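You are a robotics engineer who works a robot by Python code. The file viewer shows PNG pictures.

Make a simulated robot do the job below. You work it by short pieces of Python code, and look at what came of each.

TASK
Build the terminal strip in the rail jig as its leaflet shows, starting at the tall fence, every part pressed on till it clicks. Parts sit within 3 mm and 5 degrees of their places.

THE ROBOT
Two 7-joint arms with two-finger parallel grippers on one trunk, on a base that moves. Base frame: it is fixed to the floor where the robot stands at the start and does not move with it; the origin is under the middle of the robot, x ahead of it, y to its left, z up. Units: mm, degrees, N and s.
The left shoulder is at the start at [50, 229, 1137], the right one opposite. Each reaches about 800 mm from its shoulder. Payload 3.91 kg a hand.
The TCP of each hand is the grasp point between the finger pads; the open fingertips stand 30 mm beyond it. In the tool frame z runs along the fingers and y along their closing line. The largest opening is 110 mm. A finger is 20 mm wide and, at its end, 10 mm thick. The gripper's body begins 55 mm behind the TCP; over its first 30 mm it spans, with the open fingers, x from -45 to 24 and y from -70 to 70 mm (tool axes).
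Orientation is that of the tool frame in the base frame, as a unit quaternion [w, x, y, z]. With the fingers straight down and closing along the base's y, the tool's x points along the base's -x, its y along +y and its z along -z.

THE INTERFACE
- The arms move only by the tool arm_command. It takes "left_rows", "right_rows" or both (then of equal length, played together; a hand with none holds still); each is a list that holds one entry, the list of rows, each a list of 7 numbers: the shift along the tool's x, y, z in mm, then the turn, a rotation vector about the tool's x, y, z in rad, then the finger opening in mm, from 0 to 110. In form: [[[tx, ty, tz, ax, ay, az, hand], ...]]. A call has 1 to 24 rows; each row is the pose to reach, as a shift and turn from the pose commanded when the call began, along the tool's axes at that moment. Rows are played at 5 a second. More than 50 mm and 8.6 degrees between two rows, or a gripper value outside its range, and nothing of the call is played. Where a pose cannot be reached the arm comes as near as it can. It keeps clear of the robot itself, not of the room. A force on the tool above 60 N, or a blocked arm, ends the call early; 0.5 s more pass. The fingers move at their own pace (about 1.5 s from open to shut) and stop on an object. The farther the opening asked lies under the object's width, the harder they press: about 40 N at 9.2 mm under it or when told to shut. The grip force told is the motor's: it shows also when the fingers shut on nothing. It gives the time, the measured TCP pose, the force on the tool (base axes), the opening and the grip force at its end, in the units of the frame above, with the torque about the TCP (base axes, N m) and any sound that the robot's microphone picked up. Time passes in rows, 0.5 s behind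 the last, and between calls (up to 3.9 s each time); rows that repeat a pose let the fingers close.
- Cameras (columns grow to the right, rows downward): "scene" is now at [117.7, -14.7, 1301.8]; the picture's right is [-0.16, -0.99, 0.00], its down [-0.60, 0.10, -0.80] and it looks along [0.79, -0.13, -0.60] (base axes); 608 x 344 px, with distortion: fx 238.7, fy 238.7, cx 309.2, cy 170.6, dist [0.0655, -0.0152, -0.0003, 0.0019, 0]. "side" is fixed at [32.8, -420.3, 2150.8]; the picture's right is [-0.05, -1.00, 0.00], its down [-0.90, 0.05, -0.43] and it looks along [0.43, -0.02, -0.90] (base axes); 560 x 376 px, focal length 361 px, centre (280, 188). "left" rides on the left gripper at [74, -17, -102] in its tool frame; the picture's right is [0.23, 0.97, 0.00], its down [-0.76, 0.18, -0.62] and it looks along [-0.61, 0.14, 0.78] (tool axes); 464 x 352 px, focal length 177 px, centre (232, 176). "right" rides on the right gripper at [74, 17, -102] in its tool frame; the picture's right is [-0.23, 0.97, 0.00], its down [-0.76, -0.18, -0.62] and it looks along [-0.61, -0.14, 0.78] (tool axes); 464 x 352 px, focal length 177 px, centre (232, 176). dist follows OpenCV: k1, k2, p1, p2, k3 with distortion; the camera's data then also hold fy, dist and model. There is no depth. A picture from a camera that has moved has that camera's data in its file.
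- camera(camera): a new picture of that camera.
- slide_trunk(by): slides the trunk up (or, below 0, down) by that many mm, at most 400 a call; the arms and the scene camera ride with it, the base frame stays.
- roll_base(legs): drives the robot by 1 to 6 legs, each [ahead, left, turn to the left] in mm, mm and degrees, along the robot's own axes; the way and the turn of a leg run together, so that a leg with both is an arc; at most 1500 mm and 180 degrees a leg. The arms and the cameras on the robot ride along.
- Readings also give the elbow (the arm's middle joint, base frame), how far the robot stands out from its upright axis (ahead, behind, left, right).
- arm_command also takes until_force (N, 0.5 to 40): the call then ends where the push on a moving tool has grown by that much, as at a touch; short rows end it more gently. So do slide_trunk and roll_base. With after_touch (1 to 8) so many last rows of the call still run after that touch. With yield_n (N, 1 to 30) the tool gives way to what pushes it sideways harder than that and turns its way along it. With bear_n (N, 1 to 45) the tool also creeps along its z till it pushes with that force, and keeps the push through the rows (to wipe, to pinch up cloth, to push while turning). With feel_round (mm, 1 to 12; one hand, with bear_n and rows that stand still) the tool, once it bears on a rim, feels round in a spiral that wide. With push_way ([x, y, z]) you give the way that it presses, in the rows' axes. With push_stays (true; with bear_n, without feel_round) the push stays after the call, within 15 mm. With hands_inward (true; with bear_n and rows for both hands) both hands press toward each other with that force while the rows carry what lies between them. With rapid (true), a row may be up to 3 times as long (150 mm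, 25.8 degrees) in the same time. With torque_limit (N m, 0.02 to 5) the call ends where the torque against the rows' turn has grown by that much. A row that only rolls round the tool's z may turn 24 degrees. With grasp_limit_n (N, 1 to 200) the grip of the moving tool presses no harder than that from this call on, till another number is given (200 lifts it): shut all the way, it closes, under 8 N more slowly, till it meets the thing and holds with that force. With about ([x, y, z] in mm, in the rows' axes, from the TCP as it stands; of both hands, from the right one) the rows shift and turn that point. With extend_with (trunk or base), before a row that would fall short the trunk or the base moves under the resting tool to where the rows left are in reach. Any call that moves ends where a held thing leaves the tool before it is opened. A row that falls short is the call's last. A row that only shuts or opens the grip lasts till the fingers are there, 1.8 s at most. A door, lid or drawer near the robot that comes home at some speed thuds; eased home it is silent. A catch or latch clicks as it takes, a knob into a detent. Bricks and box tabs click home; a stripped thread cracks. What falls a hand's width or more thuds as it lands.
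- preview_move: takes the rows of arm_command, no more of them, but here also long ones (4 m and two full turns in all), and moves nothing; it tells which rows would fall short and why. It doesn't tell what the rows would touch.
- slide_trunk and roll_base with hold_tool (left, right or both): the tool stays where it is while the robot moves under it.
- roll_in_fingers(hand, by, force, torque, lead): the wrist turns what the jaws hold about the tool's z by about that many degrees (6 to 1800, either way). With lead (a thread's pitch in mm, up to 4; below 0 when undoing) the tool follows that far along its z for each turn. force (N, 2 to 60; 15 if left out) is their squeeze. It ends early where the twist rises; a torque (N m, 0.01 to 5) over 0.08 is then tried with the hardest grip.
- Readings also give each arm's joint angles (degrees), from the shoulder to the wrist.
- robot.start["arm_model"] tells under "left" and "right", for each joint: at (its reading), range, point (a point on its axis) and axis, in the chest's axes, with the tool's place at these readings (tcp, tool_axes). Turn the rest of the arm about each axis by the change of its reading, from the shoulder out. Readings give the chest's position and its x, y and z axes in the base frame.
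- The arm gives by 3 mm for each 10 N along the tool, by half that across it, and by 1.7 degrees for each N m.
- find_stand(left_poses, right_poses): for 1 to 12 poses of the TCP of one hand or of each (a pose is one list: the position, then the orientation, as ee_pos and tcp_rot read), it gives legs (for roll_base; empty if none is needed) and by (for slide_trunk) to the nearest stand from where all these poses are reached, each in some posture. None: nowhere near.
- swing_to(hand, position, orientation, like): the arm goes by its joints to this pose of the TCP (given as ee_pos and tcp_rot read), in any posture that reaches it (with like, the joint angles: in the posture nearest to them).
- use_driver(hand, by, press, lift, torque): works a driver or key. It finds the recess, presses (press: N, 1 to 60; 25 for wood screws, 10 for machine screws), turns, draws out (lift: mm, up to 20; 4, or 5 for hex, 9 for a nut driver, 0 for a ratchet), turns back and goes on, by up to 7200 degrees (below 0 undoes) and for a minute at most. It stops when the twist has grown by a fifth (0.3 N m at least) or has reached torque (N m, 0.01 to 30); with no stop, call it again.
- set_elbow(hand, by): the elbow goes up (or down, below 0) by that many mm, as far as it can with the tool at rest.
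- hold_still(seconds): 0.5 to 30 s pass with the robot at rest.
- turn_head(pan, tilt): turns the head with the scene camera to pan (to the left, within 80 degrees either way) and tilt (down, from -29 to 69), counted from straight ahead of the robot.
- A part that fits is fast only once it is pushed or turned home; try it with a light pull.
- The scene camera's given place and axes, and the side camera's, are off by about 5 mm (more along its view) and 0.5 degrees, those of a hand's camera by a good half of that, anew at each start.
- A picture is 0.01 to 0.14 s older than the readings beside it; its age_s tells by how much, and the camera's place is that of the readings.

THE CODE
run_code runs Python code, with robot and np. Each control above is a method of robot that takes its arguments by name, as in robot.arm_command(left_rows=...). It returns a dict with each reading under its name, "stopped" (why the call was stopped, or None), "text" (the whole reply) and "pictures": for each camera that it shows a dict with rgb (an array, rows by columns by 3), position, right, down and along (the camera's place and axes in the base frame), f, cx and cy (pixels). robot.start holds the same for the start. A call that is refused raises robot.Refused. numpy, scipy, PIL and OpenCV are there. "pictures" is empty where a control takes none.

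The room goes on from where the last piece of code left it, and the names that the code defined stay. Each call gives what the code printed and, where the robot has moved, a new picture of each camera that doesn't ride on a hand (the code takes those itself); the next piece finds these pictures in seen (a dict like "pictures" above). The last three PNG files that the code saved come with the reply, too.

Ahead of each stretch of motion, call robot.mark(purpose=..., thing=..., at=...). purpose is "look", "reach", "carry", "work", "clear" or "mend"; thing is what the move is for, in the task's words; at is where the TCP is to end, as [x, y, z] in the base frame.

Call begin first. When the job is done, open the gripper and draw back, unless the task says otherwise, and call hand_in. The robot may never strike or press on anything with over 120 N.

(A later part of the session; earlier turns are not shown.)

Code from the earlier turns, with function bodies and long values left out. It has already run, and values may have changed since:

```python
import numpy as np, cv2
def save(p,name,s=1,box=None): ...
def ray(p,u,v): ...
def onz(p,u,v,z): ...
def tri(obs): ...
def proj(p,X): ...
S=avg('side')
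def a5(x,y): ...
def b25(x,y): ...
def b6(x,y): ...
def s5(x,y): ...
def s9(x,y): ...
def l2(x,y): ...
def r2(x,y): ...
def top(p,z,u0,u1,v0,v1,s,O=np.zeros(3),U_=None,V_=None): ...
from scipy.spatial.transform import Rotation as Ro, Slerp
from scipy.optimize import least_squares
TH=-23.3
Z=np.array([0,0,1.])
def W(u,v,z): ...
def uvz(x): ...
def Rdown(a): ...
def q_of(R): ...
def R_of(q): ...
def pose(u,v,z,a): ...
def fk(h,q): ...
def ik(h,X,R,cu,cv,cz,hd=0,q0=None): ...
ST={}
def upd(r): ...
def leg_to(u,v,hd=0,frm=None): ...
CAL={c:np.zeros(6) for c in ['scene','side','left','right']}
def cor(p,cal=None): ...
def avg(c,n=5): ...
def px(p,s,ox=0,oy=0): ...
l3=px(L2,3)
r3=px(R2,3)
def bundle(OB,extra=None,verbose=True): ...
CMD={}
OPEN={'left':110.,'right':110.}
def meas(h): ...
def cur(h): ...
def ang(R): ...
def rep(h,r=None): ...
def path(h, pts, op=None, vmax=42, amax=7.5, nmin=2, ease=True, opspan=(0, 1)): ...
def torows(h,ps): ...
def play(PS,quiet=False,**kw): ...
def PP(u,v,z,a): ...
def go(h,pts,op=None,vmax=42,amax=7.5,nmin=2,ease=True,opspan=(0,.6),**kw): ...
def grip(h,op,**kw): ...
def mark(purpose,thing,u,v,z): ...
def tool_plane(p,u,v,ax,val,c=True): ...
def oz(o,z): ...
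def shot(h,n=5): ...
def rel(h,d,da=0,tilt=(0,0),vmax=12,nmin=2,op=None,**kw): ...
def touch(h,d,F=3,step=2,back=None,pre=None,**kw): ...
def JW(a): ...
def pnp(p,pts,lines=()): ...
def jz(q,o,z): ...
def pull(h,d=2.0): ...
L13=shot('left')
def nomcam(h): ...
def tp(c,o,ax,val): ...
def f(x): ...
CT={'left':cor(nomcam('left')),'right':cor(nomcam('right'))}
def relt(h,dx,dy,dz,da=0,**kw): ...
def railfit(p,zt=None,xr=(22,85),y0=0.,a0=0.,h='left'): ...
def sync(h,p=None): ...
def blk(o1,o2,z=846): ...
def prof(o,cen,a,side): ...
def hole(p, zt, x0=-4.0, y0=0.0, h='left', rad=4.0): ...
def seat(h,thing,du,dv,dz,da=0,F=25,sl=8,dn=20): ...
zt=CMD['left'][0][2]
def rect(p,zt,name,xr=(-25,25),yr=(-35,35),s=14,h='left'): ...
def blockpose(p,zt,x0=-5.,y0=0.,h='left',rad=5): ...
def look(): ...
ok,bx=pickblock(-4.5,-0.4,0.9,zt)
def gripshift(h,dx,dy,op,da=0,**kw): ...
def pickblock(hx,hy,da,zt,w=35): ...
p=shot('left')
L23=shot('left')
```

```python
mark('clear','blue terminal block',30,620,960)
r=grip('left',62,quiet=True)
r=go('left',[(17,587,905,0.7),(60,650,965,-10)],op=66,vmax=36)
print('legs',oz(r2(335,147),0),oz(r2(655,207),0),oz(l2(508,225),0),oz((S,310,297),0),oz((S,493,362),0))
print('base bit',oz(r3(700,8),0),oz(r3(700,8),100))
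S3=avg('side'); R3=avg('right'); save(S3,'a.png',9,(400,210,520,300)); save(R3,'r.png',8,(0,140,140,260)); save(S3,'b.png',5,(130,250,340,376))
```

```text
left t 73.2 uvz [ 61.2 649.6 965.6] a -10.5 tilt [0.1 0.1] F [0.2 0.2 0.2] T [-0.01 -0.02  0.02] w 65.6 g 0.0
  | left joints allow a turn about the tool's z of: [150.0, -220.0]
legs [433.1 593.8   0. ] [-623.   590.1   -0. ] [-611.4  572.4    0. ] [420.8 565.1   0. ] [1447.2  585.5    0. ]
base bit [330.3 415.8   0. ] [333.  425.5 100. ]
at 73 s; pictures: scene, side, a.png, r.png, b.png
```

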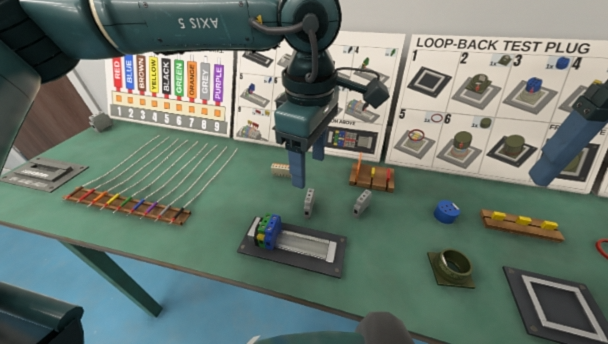

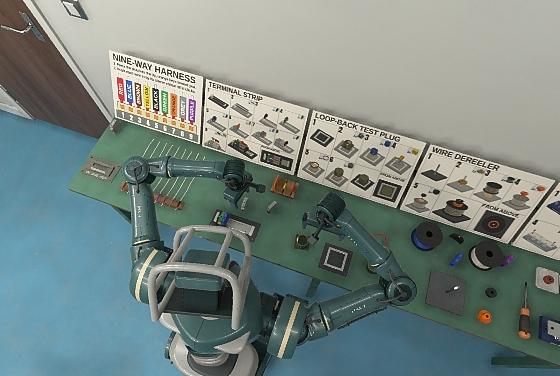

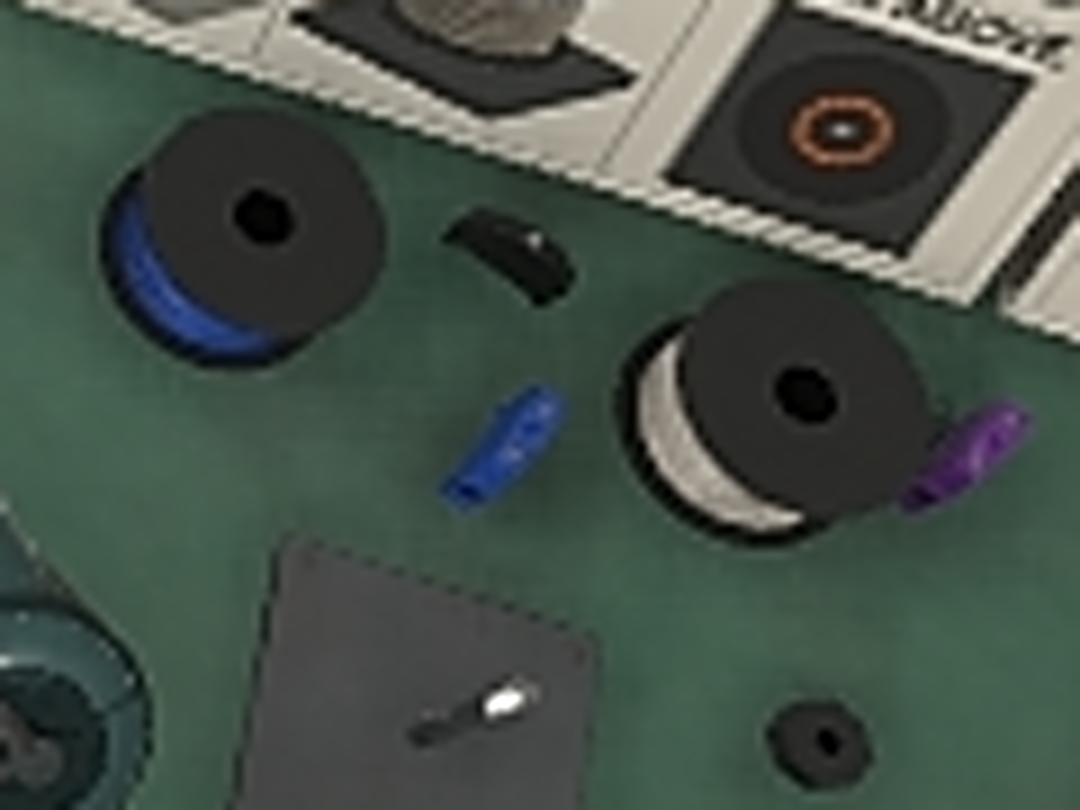

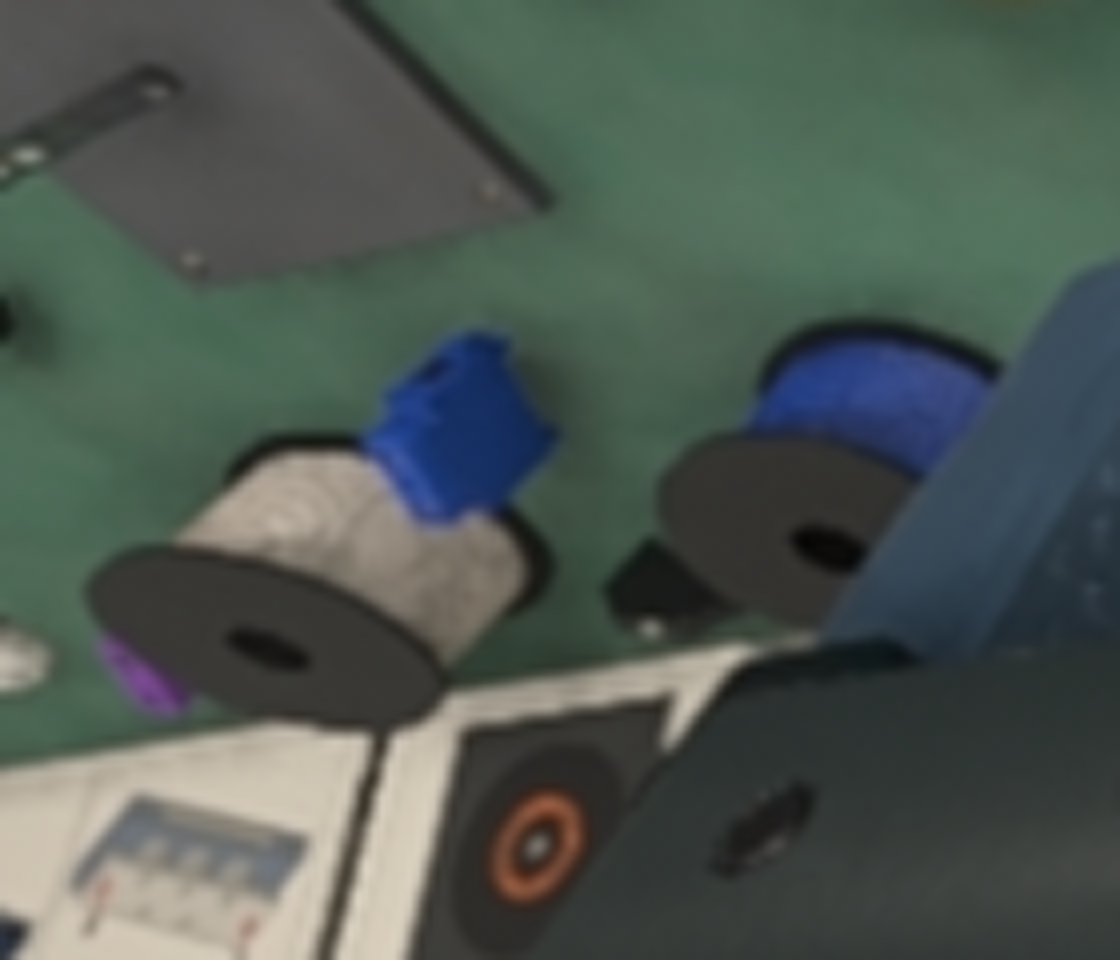

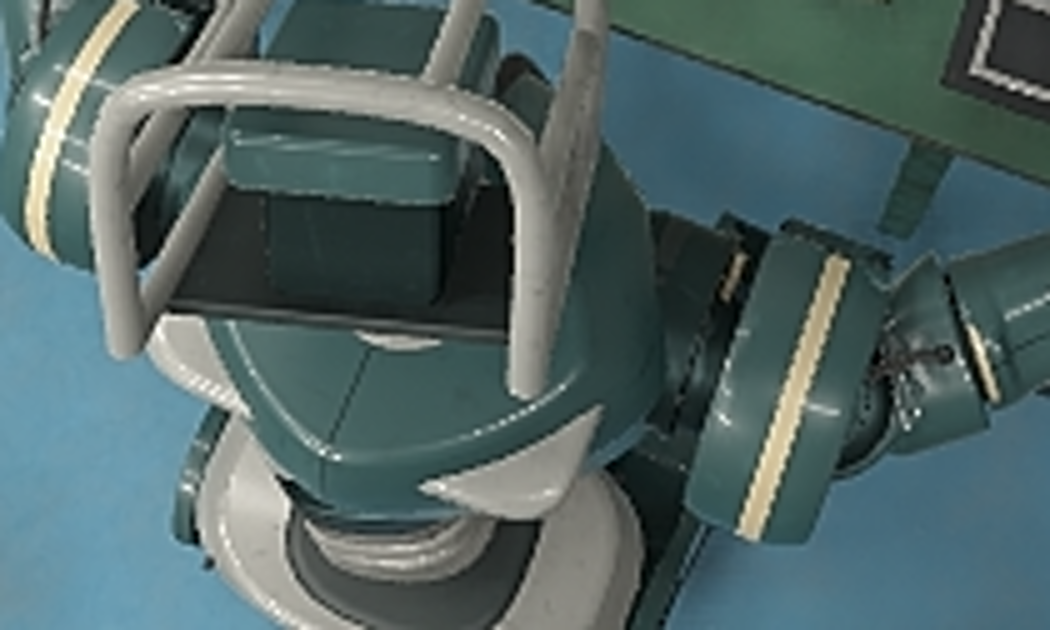

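```python
s9b=px(S3,9,400,210); r8=px(R3,8,0,140)
def T2(*obs):
    x,e=tri([(cor(p),u,v) for p,u,v in obs]); return uvz(x),[float(t) for t in e]
for n,a,b in [('black',(535,238),(651,628)),('blue',(530,430),(410,470)),('reelL',(264,216),(830,547)),('reelR',(806,394),(268,650)),('plateBL',(286,535),(535,209)),('plateBR',(600,641),(200,285)),('spindle',(505,701),(28,155)),('leaf',(972,306),(445,695))]:
    print(n,T2(s9b(*a),r8(*b)))
print(oz(s9b(442,238),800),oz(s9b(540,308),800),oz(s9b(513,455),846),oz(s9b(543,402),846))
for su in (760,860):
  for h,p in [('left',(875,742,843,-5)),('right',(850,830,838,-105)),('right',(850,830,900,-105))]:
    print(su,h,p,ik(h,W(*p[:3]),Rdown(p[3]),su,245,1050))
for su in (157,60,-40):
  for h,p in [('right',(80,587,850,0)),('right',(80,587,850,-180)),('left',(205,805,860,90))]:
    print(su,h,p,ik(h,W(*p[:3]),Rdown(p[3]),su,245,1050,q0=[85,20,-80,90,-90,95,-150 if p[3]==0 else 0]))
print(ST['left_joint angles'],uvz(ST['left_elbow']))
```

```text
black (array([857.8, 822.3, 847.8]), [2.8, 2.8])
blue (array([865.8, 736.7, 852.3]), [3.5, 3.5])
reelL (array([744.7, 783.9, 866.7]), [2.9, 2.9])
reelR (array([963.4, 786.6, 864.3]), [2.2, 2.2])
plateBL (array([790.5, 673.9, 820.4]), [0.8, 0.8])
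plateBR (array([918.8, 676.5, 816. ]), [1.1, 1.1])
spindle (array([873.2, 623.2, 847.5]), [6.1, 6.1])
leaf (array([1056.8,  884.6,  796.6]), [0.2, 0.2])
[837.2 834.3 800. ] [881.6 817.4 800. ] [863.  730.2 846. ] [871.2 756.6 846. ]
760 left (875, 742, 843, -5) (array([ 87., -12., -88.,  53., -94.,  90., -31.]), np.float64(0.0), array([ 613.2,  594.2, 1034.6]))
760 right (850, 830, 838, -105) (array([  86.,   14.,  -87.,   58.,  -95.,   90., -121.]), np.float64(0.0), array([1043.8,  600.1, 1029.7]))
760 right (850, 830, 900, -105) (array([  91.,   14.,  -84.,   57.,  -92.,   96., -121.]), np.float64(0.0), array([1042.3,  600.9, 1059.2]))
860 left (875, 742, 843, -5) (array([ 85.,   8., -85.,  75., -96.,  92., -29.]), np.float64(0.0), array([ 608.2,  603.6, 1022.8]))
860 right (850, 830, 838, -105) (array([  87.,   -4.,  -89.,   40.,  -93.,   89., -120.]), np.float64(0.0), array([1046.3,  602.4, 1035.3]))
860 right (850, 830, 900, -105) (array([  93.,   -5.,  -86.,   40.,  -91.,   94., -121.]), np.float64(0.0), array([1044.7,  602. , 1066.9]))
157 right (80, 587, 850, 0) (array([  91.,    3.,  -92.,  100.,  -90.,   88., -172.]), np.float64(2.1), array([ 379.8,  605.6, 1052.2]))
157 right (80, 587, 850, -180) (array([ 84.,   2., -86., 100., -95.,  95.,   7.]), np.float64(0.0), array([ 379.5,  604. , 1018.2]))
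157 left (205, 805, 860, 90) (array([ 87.,  -7., -84.,  44., -97.,  93.,  51.]), np.float64(0.0), array([ -14.8,  600.1, 1038. ]))
60 right (80, 587, 850, 0) (array([  93.,   20.,  -95.,  117.,  -90.,   86., -172.]), np.float64(10.4), array([ 376.7,  592.7, 1064.4]))
60 right (80, 587, 850, -180) (array([ 83.,  21., -85., 116., -95.,  95.,   4.]), np.float64(0.0), array([ 379.7,  590. , 1014.7]))
60 left (205, 805, 860, 90) (array([ 90., -23., -90.,  26., -90.,  87.,  49.]), np.float64(24.9), array([ -29.5,  572.6, 1049.8]))
-40 right (80, 587, 850, 0) (array([ 107.,   35., -110.,  131.,  -90.,   75., -172.]), np.float64(37.5), array([ 351. ,  551. , 1118.8]))
-40 right (80, 587, 850, -180) (array([ 82.,  41., -83., 126., -94.,  95.,  -5.]), np.float64(0.0), array([ 376.2,  540.6, 1016.1]))
-40 left (205, 805, 860, 90) (array([ 90., -23., -90.,  36., -91.,  81.,  59.]), np.float64(90.2), array([-129.5,  572.5, 1048.6]))
[109.1, 32.8, -93.6, 107.5, -72.7, 91.7, -26.1] [-221.9  553.1 1142.7]
at 73 s; pictures: none, as the robot has not moved
```

```python
def drive(u,v,hd=0):
    r=upd(robot.roll_base(legs=[leg_to(u,v,hd)])); CMD.clear()
    print('base',uvz(list(ST['robot x, y, heading'][:2])+[0]),ST['robot x, y, heading'][2]-TH); rep('left',r); rep('right'); return r
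mark('reach','second blue terminal block and second black end clamp',872,740,843)
r=drive(790,245)
A10=avg('scene'); L24=shot('left'); R5=shot('right'); save(A10,'a.png',5,(280,90,520,290)); save(R5,'r.png',3,(0,0,464,240)); save(L24,'l.png',3,(0,0,464,240))
```

```text
base [783.9 244.2   0. ] -0.3000000000000007
left t 79.1 uvz [689.3 648.5 964.1] a -10.9 tilt [-0.2  0.3] F [-0.1  0.3 -0.5] T [0.03 0.01 0.  ] w 65.6 g 0.1
right t 79.1 uvz [1006.6  595.2 1055.9] a -90.2 tilt [-0.1  0.1] F [-0.1 -0.9  0.6] T [0.02 0.04 0.01] w 109.9 g 0.2
at 79 s; pictures: scene, side, a.png, r.png, l.png
```

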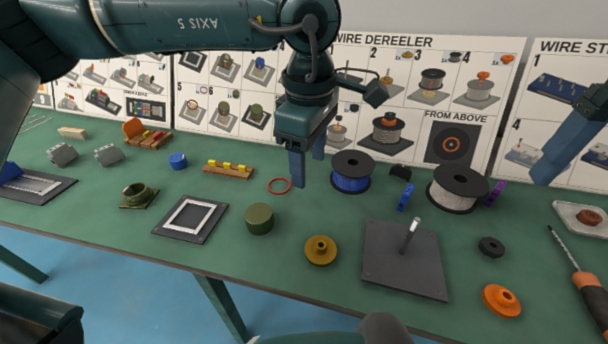

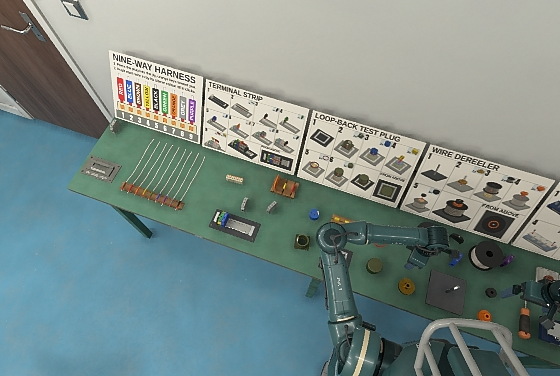

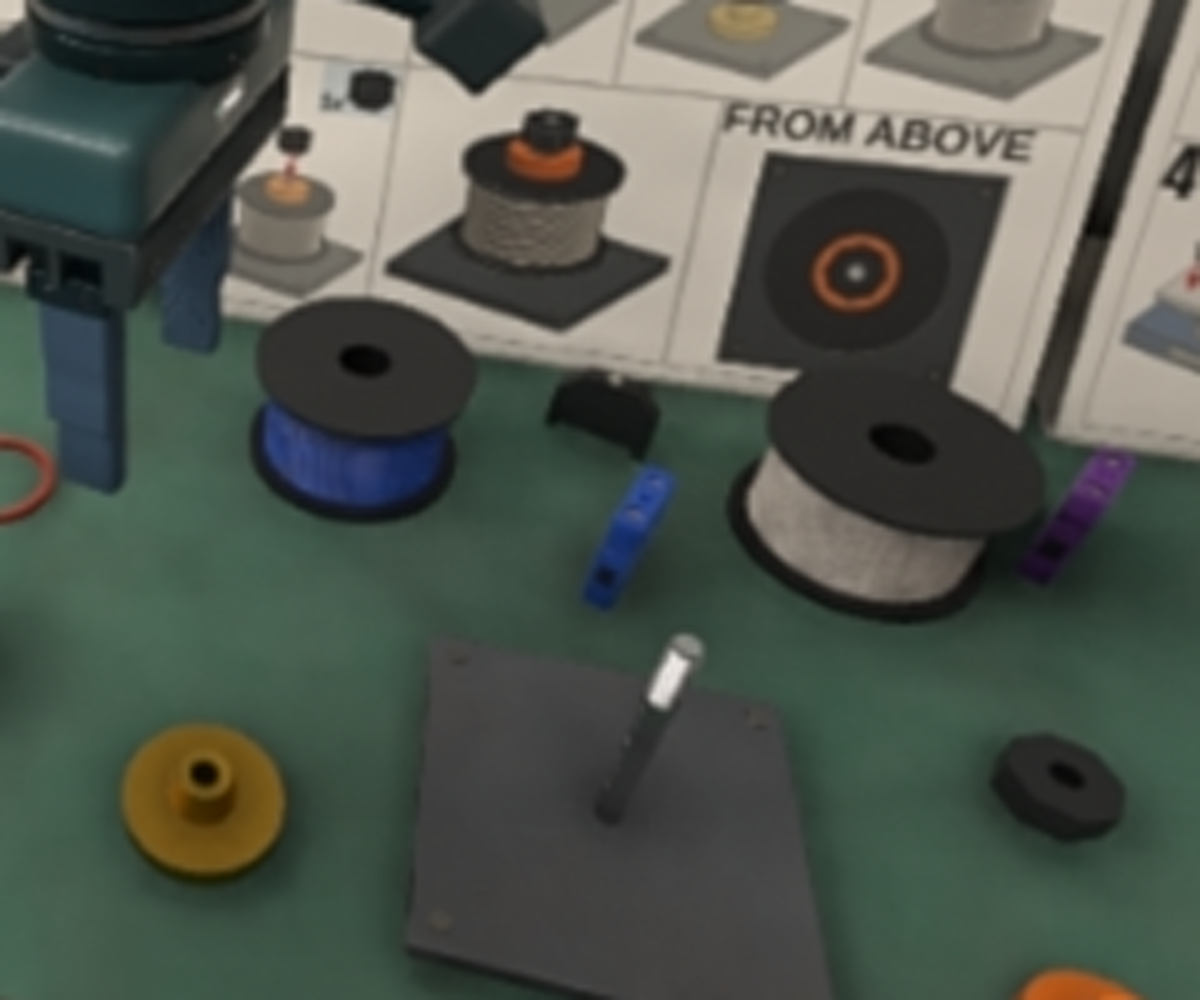

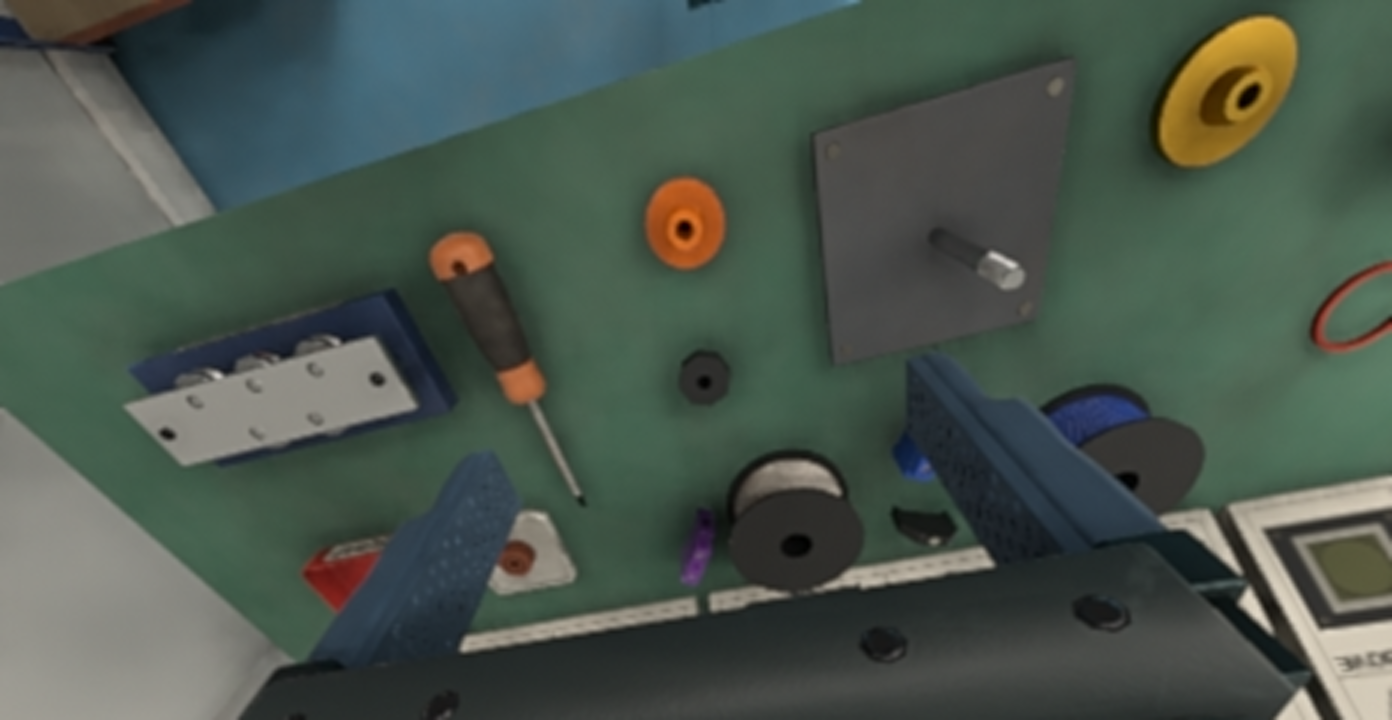

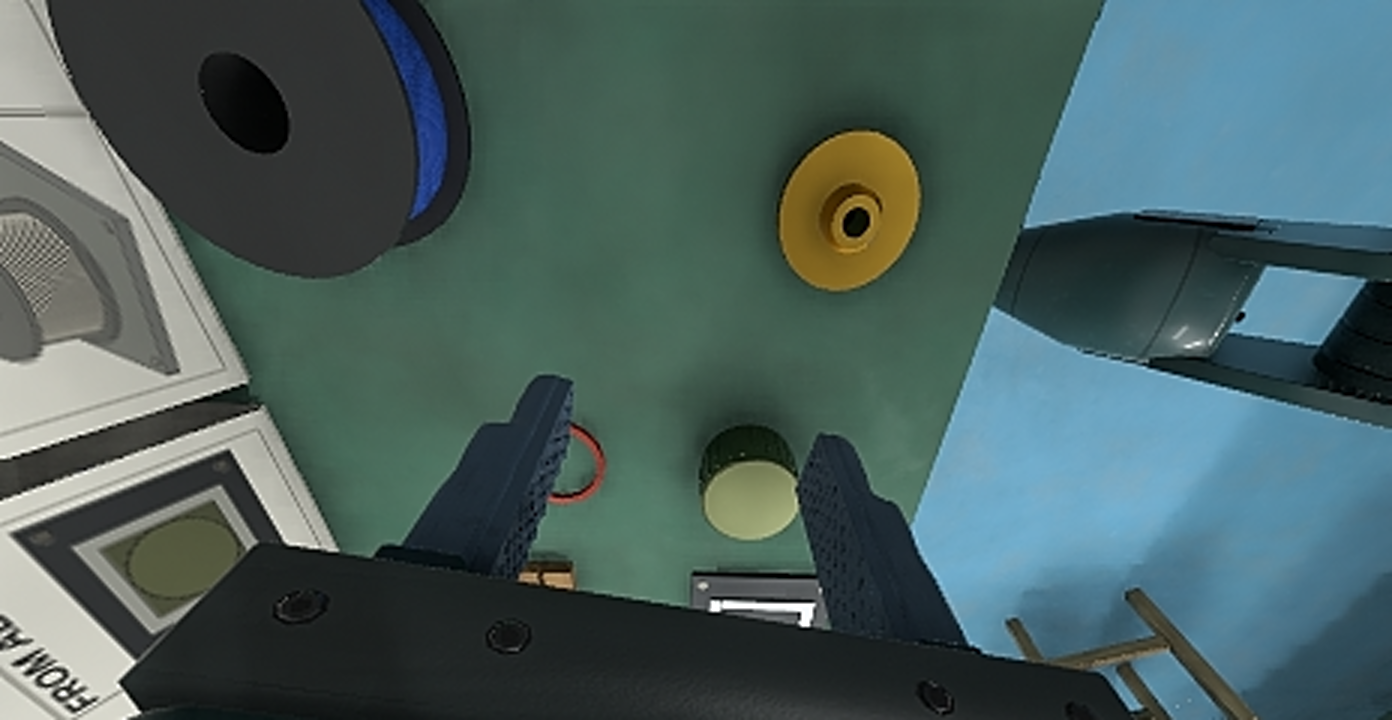

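```python
c5=px(A10,5,280,90); e3=px(R5,3); f3=px(L24,3)
print('black',T2(c5(615,378),e3(935,540),r8(651,628)))
print('spindle',T2(c5(686,646),e3(1012,277)))
print('reelR',T2(c5(902,443),e3(796,545),r8(268,650)))
print('reelL',T2(c5(364,360),f3(244,103),r8(830,547)))
print('cone',T2(c5(204,773),f3(856,222),e3(1249,95)))
print('blue',T2(c5(648,497),r8(410,470)),blk(c5(636,515),c5(659,480)))
print('blackfeet',oz(c5(545,424),800),oz(c5(640,461),800),oz(e3(891,506),800),oz(e3(947,512),800))
print('leaf',oz(c5(700,405),800),oz(e3(900,563),800))
```

```text
black (array([871.6, 827.1, 839.1]), [0.4, 0.3, 0.2])
spindle (array([868.5, 615.7, 904.6]), [0.1, 0.1])
reelR (array([978.2, 790.7, 856.5]), [0.5, 0.4, 0.1])
reelL (array([757.3, 790. , 857.2]), [0.9, 1.8, 1.0])
cone (array([728. , 585.1, 824. ]), [0.8, 0.7, 0.4])
blue (array([879.5, 739.9, 845.3]), [2.3, 2.3]) (array([880. , 742.4, 846. ]), -23.4, 25.4)
blackfeet [849.2 832.8 800. ] [892.7 816.9 800. ] [893.8 817.2 800. ] [848.1 834.7 800. ]
leaf [923.4 866.8 800. ] [886.7 884.9 800. ]
at 79 s; pictures: none, as the robot has not moved
```

```python
mark('reach','second blue terminal block',885,739.5,843)
r=go('left',[(865,735,915,-22),(885,739.5,886,-22)],vmax=38)
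L25=shot('left'); save(L25,'l.png',3,(0,0,464,240)); sync('left',L25); zt=CMD['left'][0][2]
hx,hy,da=blockpose(L25,zt-846.2); rect(L25,zt-846.2,'b.png')
```

```text
left t 81.0 uvz [885.3 741.5 885.6] a -21.9 tilt [-0.2 -0.1] F [-0.2 -0.1 -0.4] T [ 0.    0.04 -0.04] w 65.6 g 0.2
  | left joints allow a turn about the tool's z of: [120.0, -220.0]
hole at -7.6 0.2 val 73
edges x [np.float64(-1.74), np.float64(-13.61)] da [np.float64(-0.3), np.float64(1.4)]
at 81 s; pictures: scene, side, l.png, b.png
```

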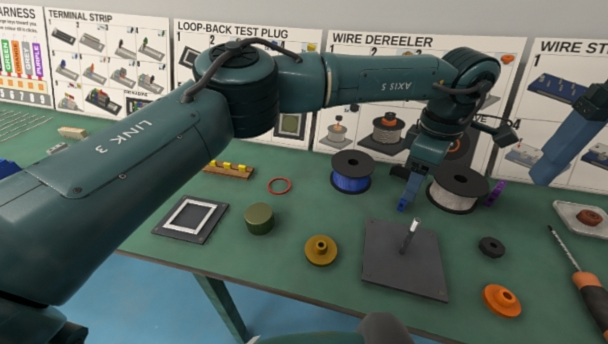

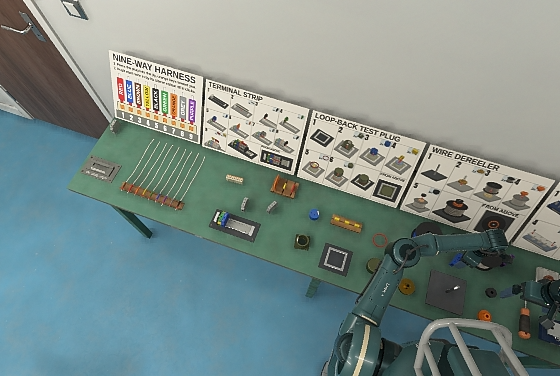

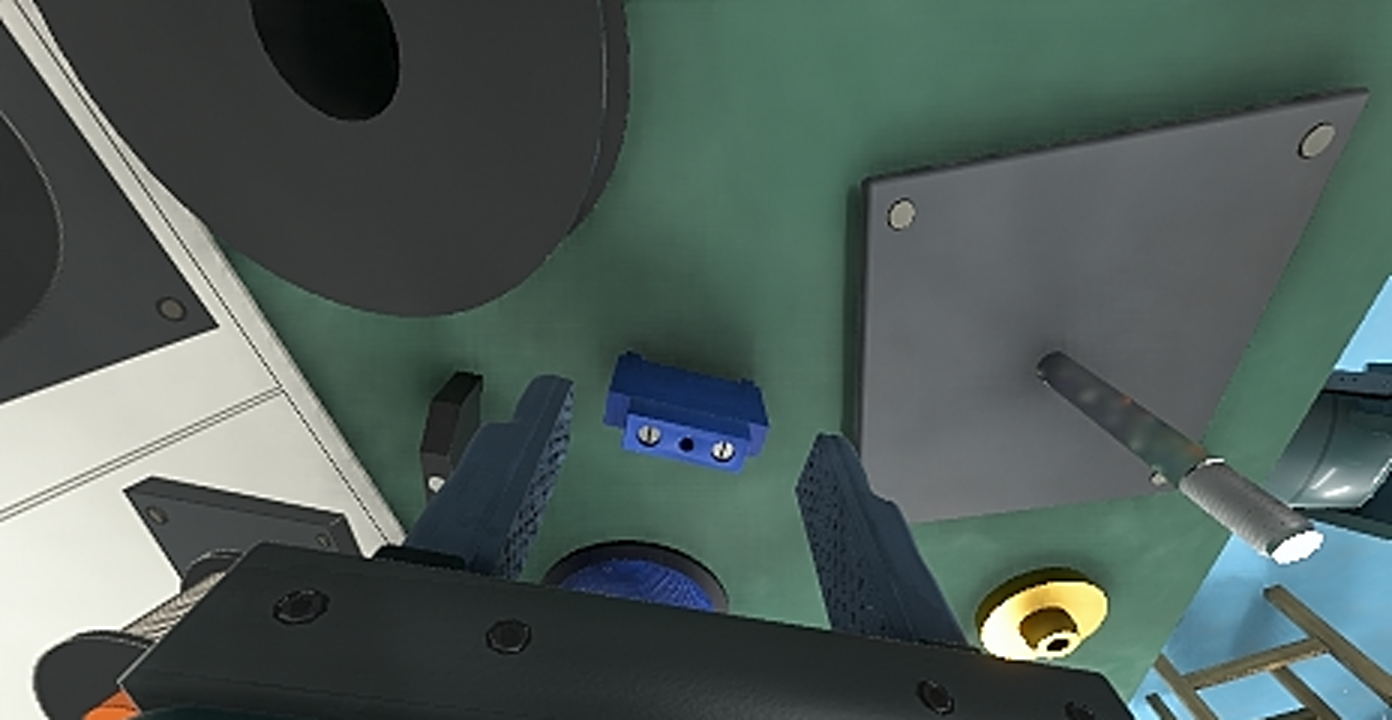

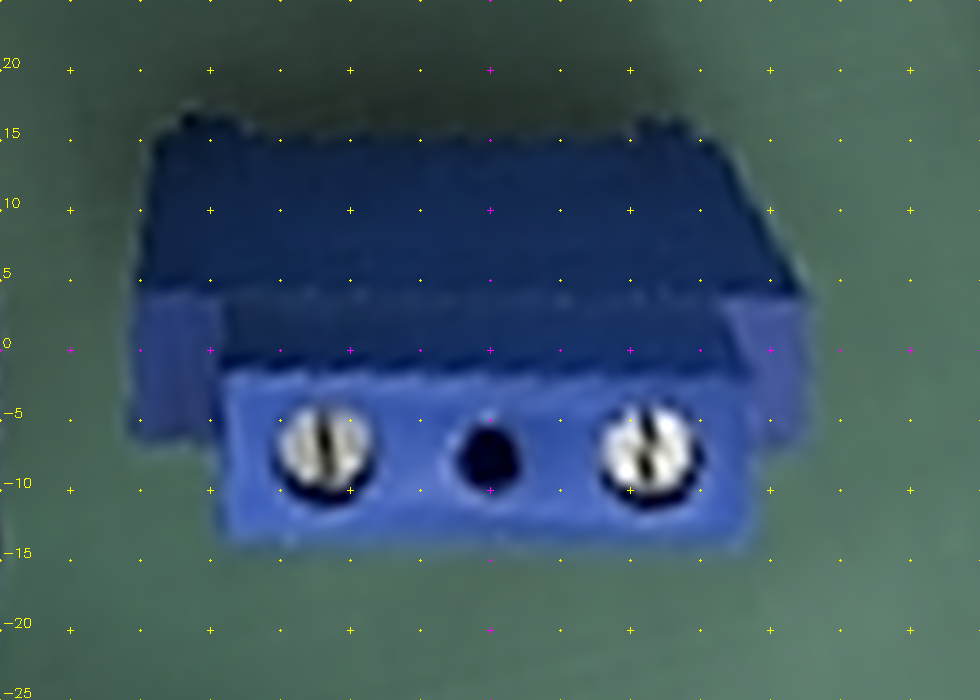

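```python
g3=px(L25,3); print('black',T2(c5(615,378),e3(935,540),g3(435,484)))
ok,bx=pickblock(-7.6,0,-0.3,zt); print(ok,bx,uvz(CMD['left'][0]))
if ok:
    mark('carry','second blue terminal block',680,660,960)
    r=go('left',[(880,740,935,-22),(680,660,960,-5)],vmax=38)
    mark('reach','second black end clamp',874,834,838)
    r=go('right',[(900,800,960,-108),(874,833,886,-110.5)],op=62,vmax=40)
    R6=shot('right'); save(R6,'r.png',3,(0,0,464,240)); save(R6,'c.png',10,(170,90,290,190))
```

```text
black (array([871.7, 829.5, 838. ]), [0.9, 1.4, 1.5])
left t 82.2 uvz [883.  740.9 843.3] a -22.3 tilt [-0.2 -0. ] F [ 0.   0.  -1.1] T [ 0.01  0.   -0.01] w 65.6 g 0.1
  | left joints allow a turn about the tool's z of: [120.0, -220.0]
hole at -4.7 1.0 val 66
left t 83.1 uvz [882.3 739.1 843.2] a -22.4 tilt [-0.1  0.1] F [ 0.2 -0.2 -0.3] T [ 0.02 -0.01  0.04] w 50.7 g 39.7
  | left joints allow a turn about the tool's z of: [120.0, -220.0]
hole at -6.1 0.4 val 64
edges x [np.float64(-0.1), np.float64(-12.05)] da [np.float64(0.1), np.float64(0.7)]
True -6.100000000000048 [882.8 739.5 843.2]
left t 85.5 uvz [679.6 660.6 960.3] a -5.1 tilt [-0.  -0.4] F [ 0.1  0.  -0.9] T [ 0.    0.   -0.01] w 50.7 g 40.2
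  | left joints allow a turn about the tool's z of: [150.0, -220.0]
right t 87.9 uvz [875.  832.7 887.5] a -110.5 tilt [0.3 0.1] F [-0.4 -0.1  0.5] T [0.02 0.01 0.  ] w 61.7 g 0.1
  | right joints allow a turn about the tool's z of: [290.0, -50.0]
at 88 s; pictures: scene, side, b.png, r.png, c.png
```

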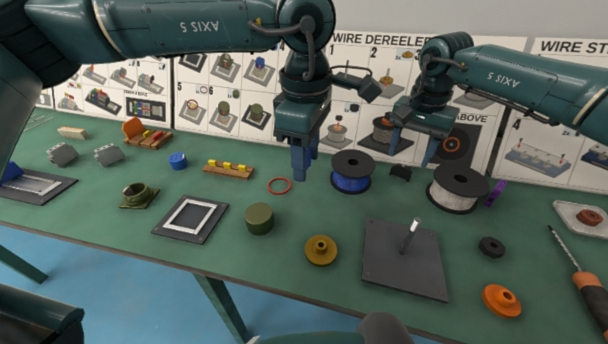

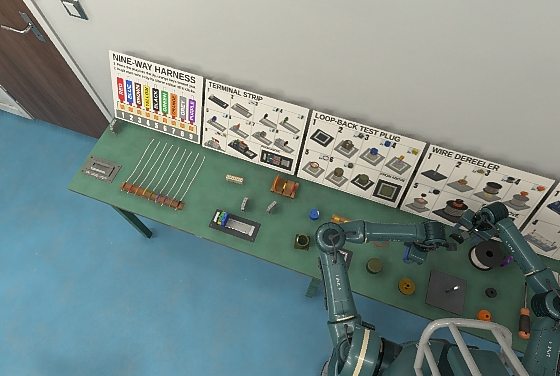

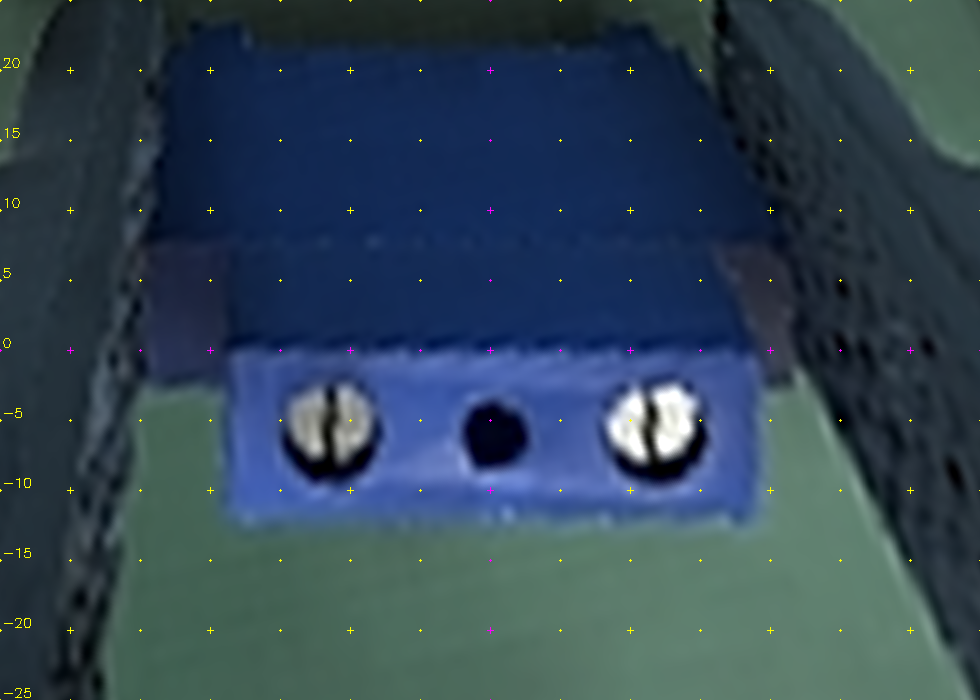

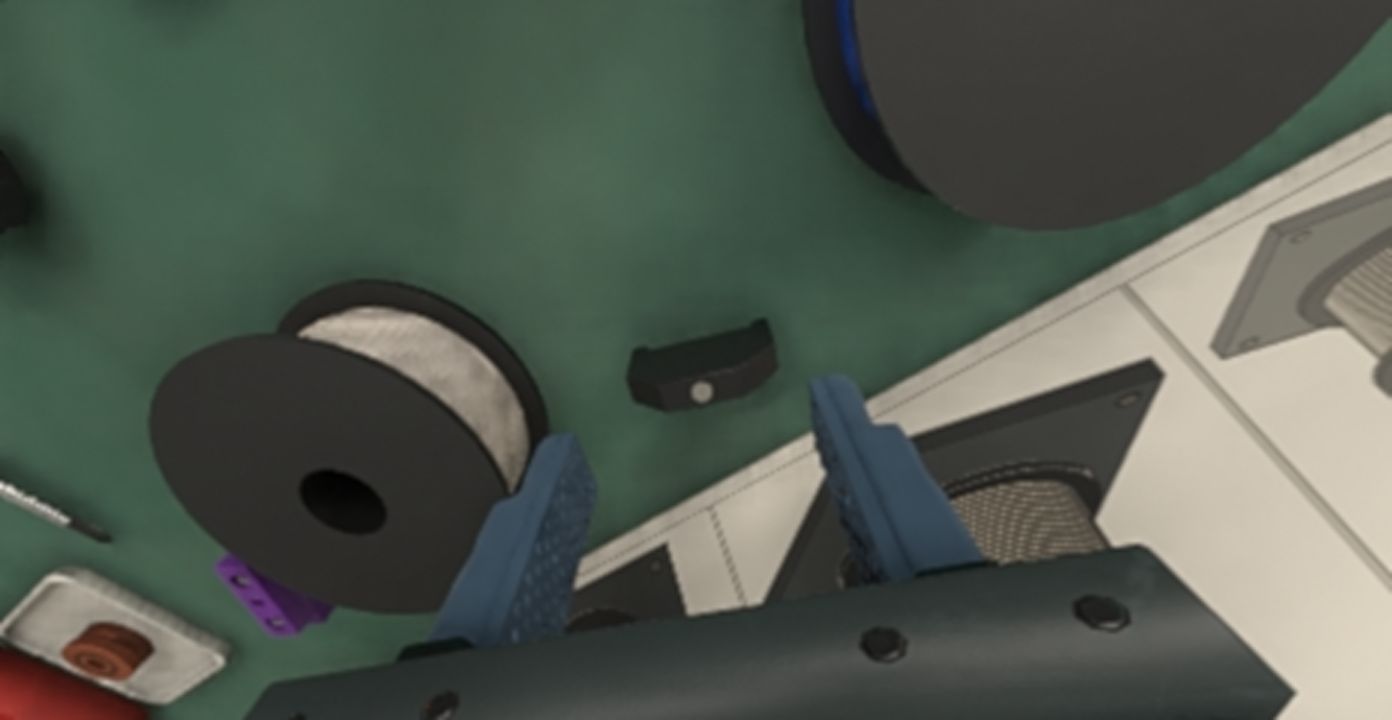

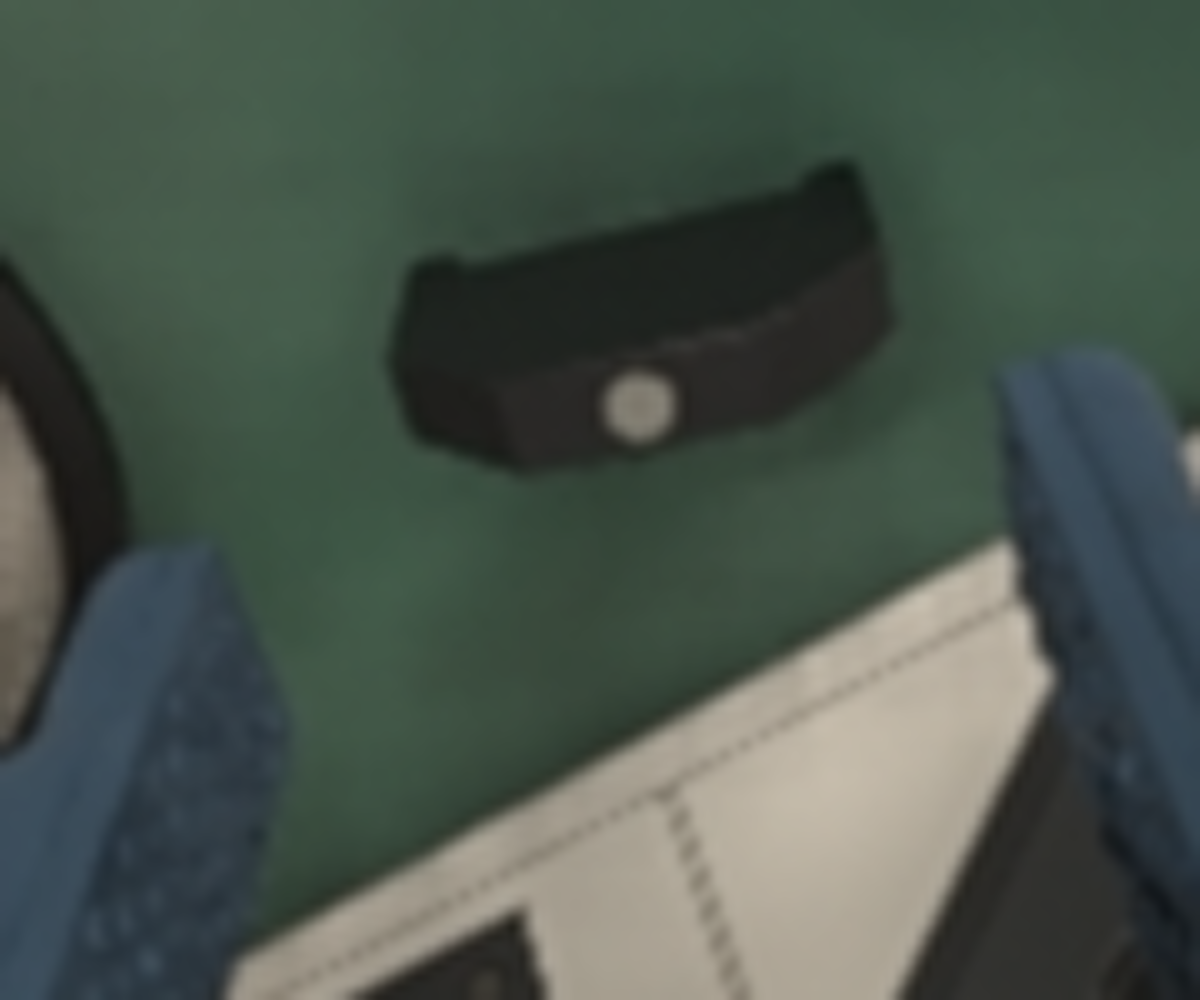

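```python
h10=px(R6,10,170,90); h3=px(R6,3); v10=px(L13,10,170,90); mir=np.array([1,-1,1])
prs=[(tp(CT['left'],l3(*a),0,24)*mir,h3(*b)) for a,b in [((301,607),(1101,612)),((508,636),(883,643)),((935,696),(440,708))]]
prs+=[(tp(CT['left'],a,2,30)*mir,b) for a,b in [(v10(1005,540),h10(214,541)),(v10(926,720),h10(292,725)),(v10(240,372),h10(997,370)),(l3(893,450),r3(494,452)),(l3(865,500),r3(521,503)),(l3(485,362),r3(907,362))]]
def f(x):
    c=cor(nomcam('right'),{'right':x}); return np.r_[np.concatenate([(proj(c,X)[0]-o[1:])/.4 for X,o in prs]),x/np.array([2,2,3,.25,.25,.25])]
s=least_squares(f,np.zeros(6)); print(s.x.round(2),s.fun.round(1),CAL['right'].round(2))
CAL['right']=s.x.copy(); CT['right']=cor(nomcam('right')); c=CT['right']; sync('right',R6); zt=CMD['right'][0][2]; print(uvz(CMD['right'][0]))
print([tp(c,h10(*q),2,zt-799.7).round(1).tolist() for q in [(410,261),(855,157)]])
print([tp(c,h10(*q),2,zt-837).round(1).tolist() for q in [(492,380),(518,476),(780,420),(639,406)]])
```

```text
[-0.73  2.1   2.47  0.02  0.22  0.24] [-0.6  0.4  0.8  0.3 -0.7 -0.7  1.2  0.7  2.2  0.4 -0.4  0.2 -1.6 -0.2
  0.2 -0.4 -0.5 -0.8 -0.4  1.   0.8  0.1  0.9  1. ] [-1.11  2.08  3.43 -0.1  -0.12  0.18]
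[875.  832.4 886.4]
[[10.1, -20.7, 86.7], [9.9, 27.1, 86.7]]
[[10.3, -9.6, 49.4], [0.7, -9.8, 49.4], [0.6, 14.8, 49.4], [4.9, 2.6, 49.4]]
at 88 s; pictures: none, as the robot has not moved
```

```python
r=relt('right',-1.2,2.9,837.5-zt,da=-0.2,vmax=18)
R7=shot('right'); sync('right',R7); print(uvz(CMD['right'][0])); rect(R7,0.5,'b.png',h='right',xr=(-15,40),yr=(-40,40)); save(R7,'c.png',8,(160,90,300,210))
```

```text
right t 89.1 uvz [870.9 834.3 836.3] a -110.5 tilt [0.3 0.1] F [0.1 1.  0.4] T [0.03 0.03 0.03] w 61.7 g 0.0
  | right joints allow a turn about the tool's z of: [290.0, -50.0]
[871.5 834.2 836.4]
at 89 s; pictures: scene, side, b.png, c.png
```

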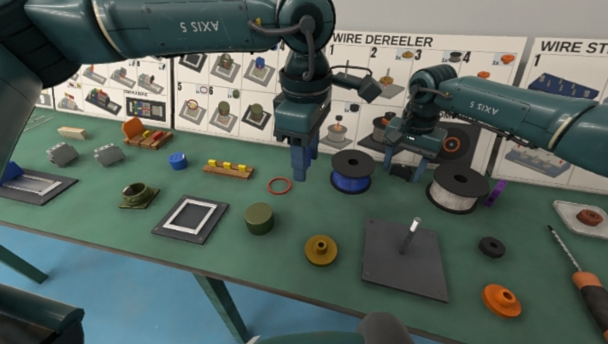

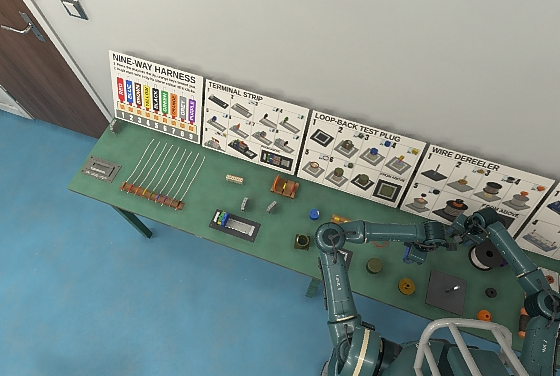

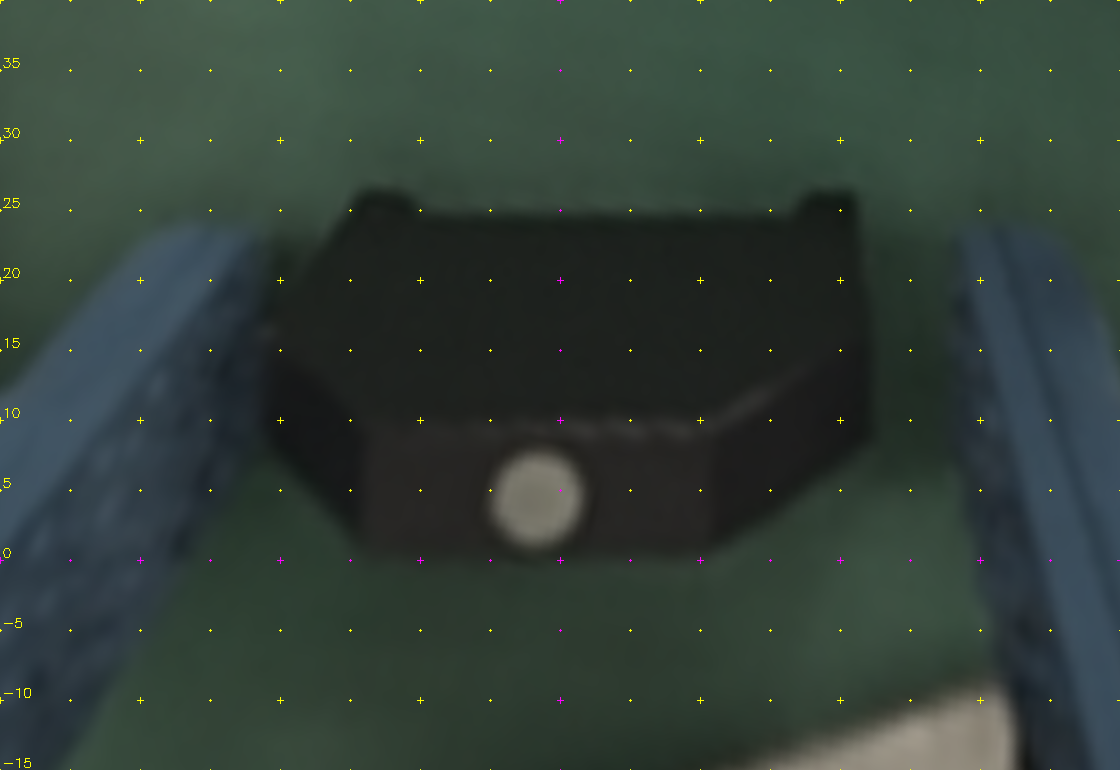

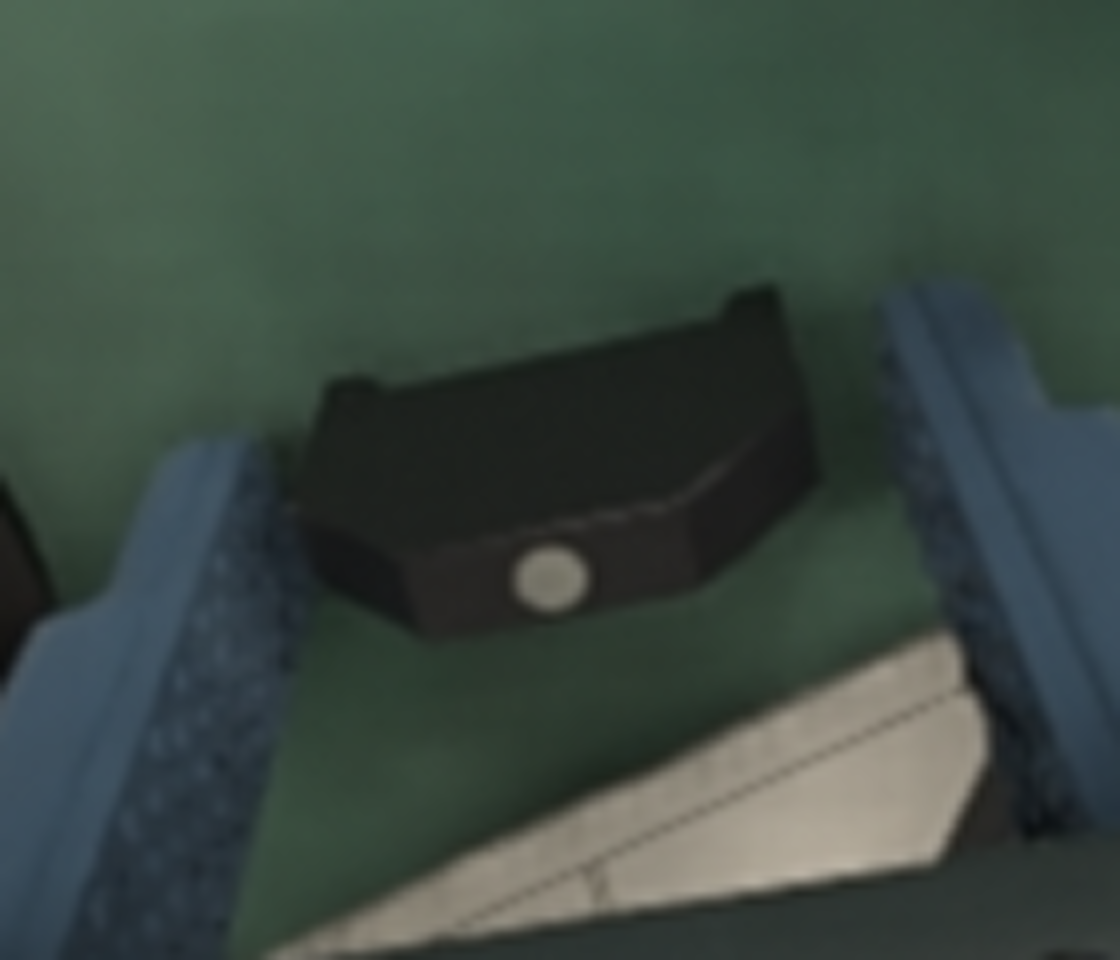

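```python
r=gripshift('right',-1.0,-1.2,30,grasp_limit_n=45)
R8=shot('right'); rect(R8,-0.3,'b.png',h='right',xr=(-15,40),yr=(-40,40))
if 45<ST['right_grip_width']<49:
    mark('carry','second black end clamp',1050,620,985)
    r=go('right',[(873,828,930,-111),(1060,630,985,-150)],vmax=38)
    R9=shot('right'); rect(R9,-0.3,'c.png',h='right',xr=(-15,40),yr=(-40,40)); print(ST['stands out'],uvz(ST['right_elbow']),uvz(ST['left_elbow']))
```

```text
right t 89.8 uvz [873.  834.3 837.5] a -111.0 tilt [0.2 0. ] F [-0.  -0.7  0.1] T [-0.02 -0.02  0.  ] w 47.0 g 40.2
  | right joints allow a turn about the tool's z of: [290.0, -50.0]
right t 92.5 uvz [1061.2  629.6  986.4] a -150.0 tilt [-0.2  0.2] F [ 0.1  0.  -1.6] T [-0.03 -0.    0.  ] w 46.9 g 40.4
  | right joints allow a turn about the tool's z of: [240.0, -100.0]
[476.0, 295.0, 442.0, 559.0] [1280.8  437.7 1103.7] [ 400.6  551.3 1130.9]
at 92 s; pictures: scene, side, b.png, c.png
```

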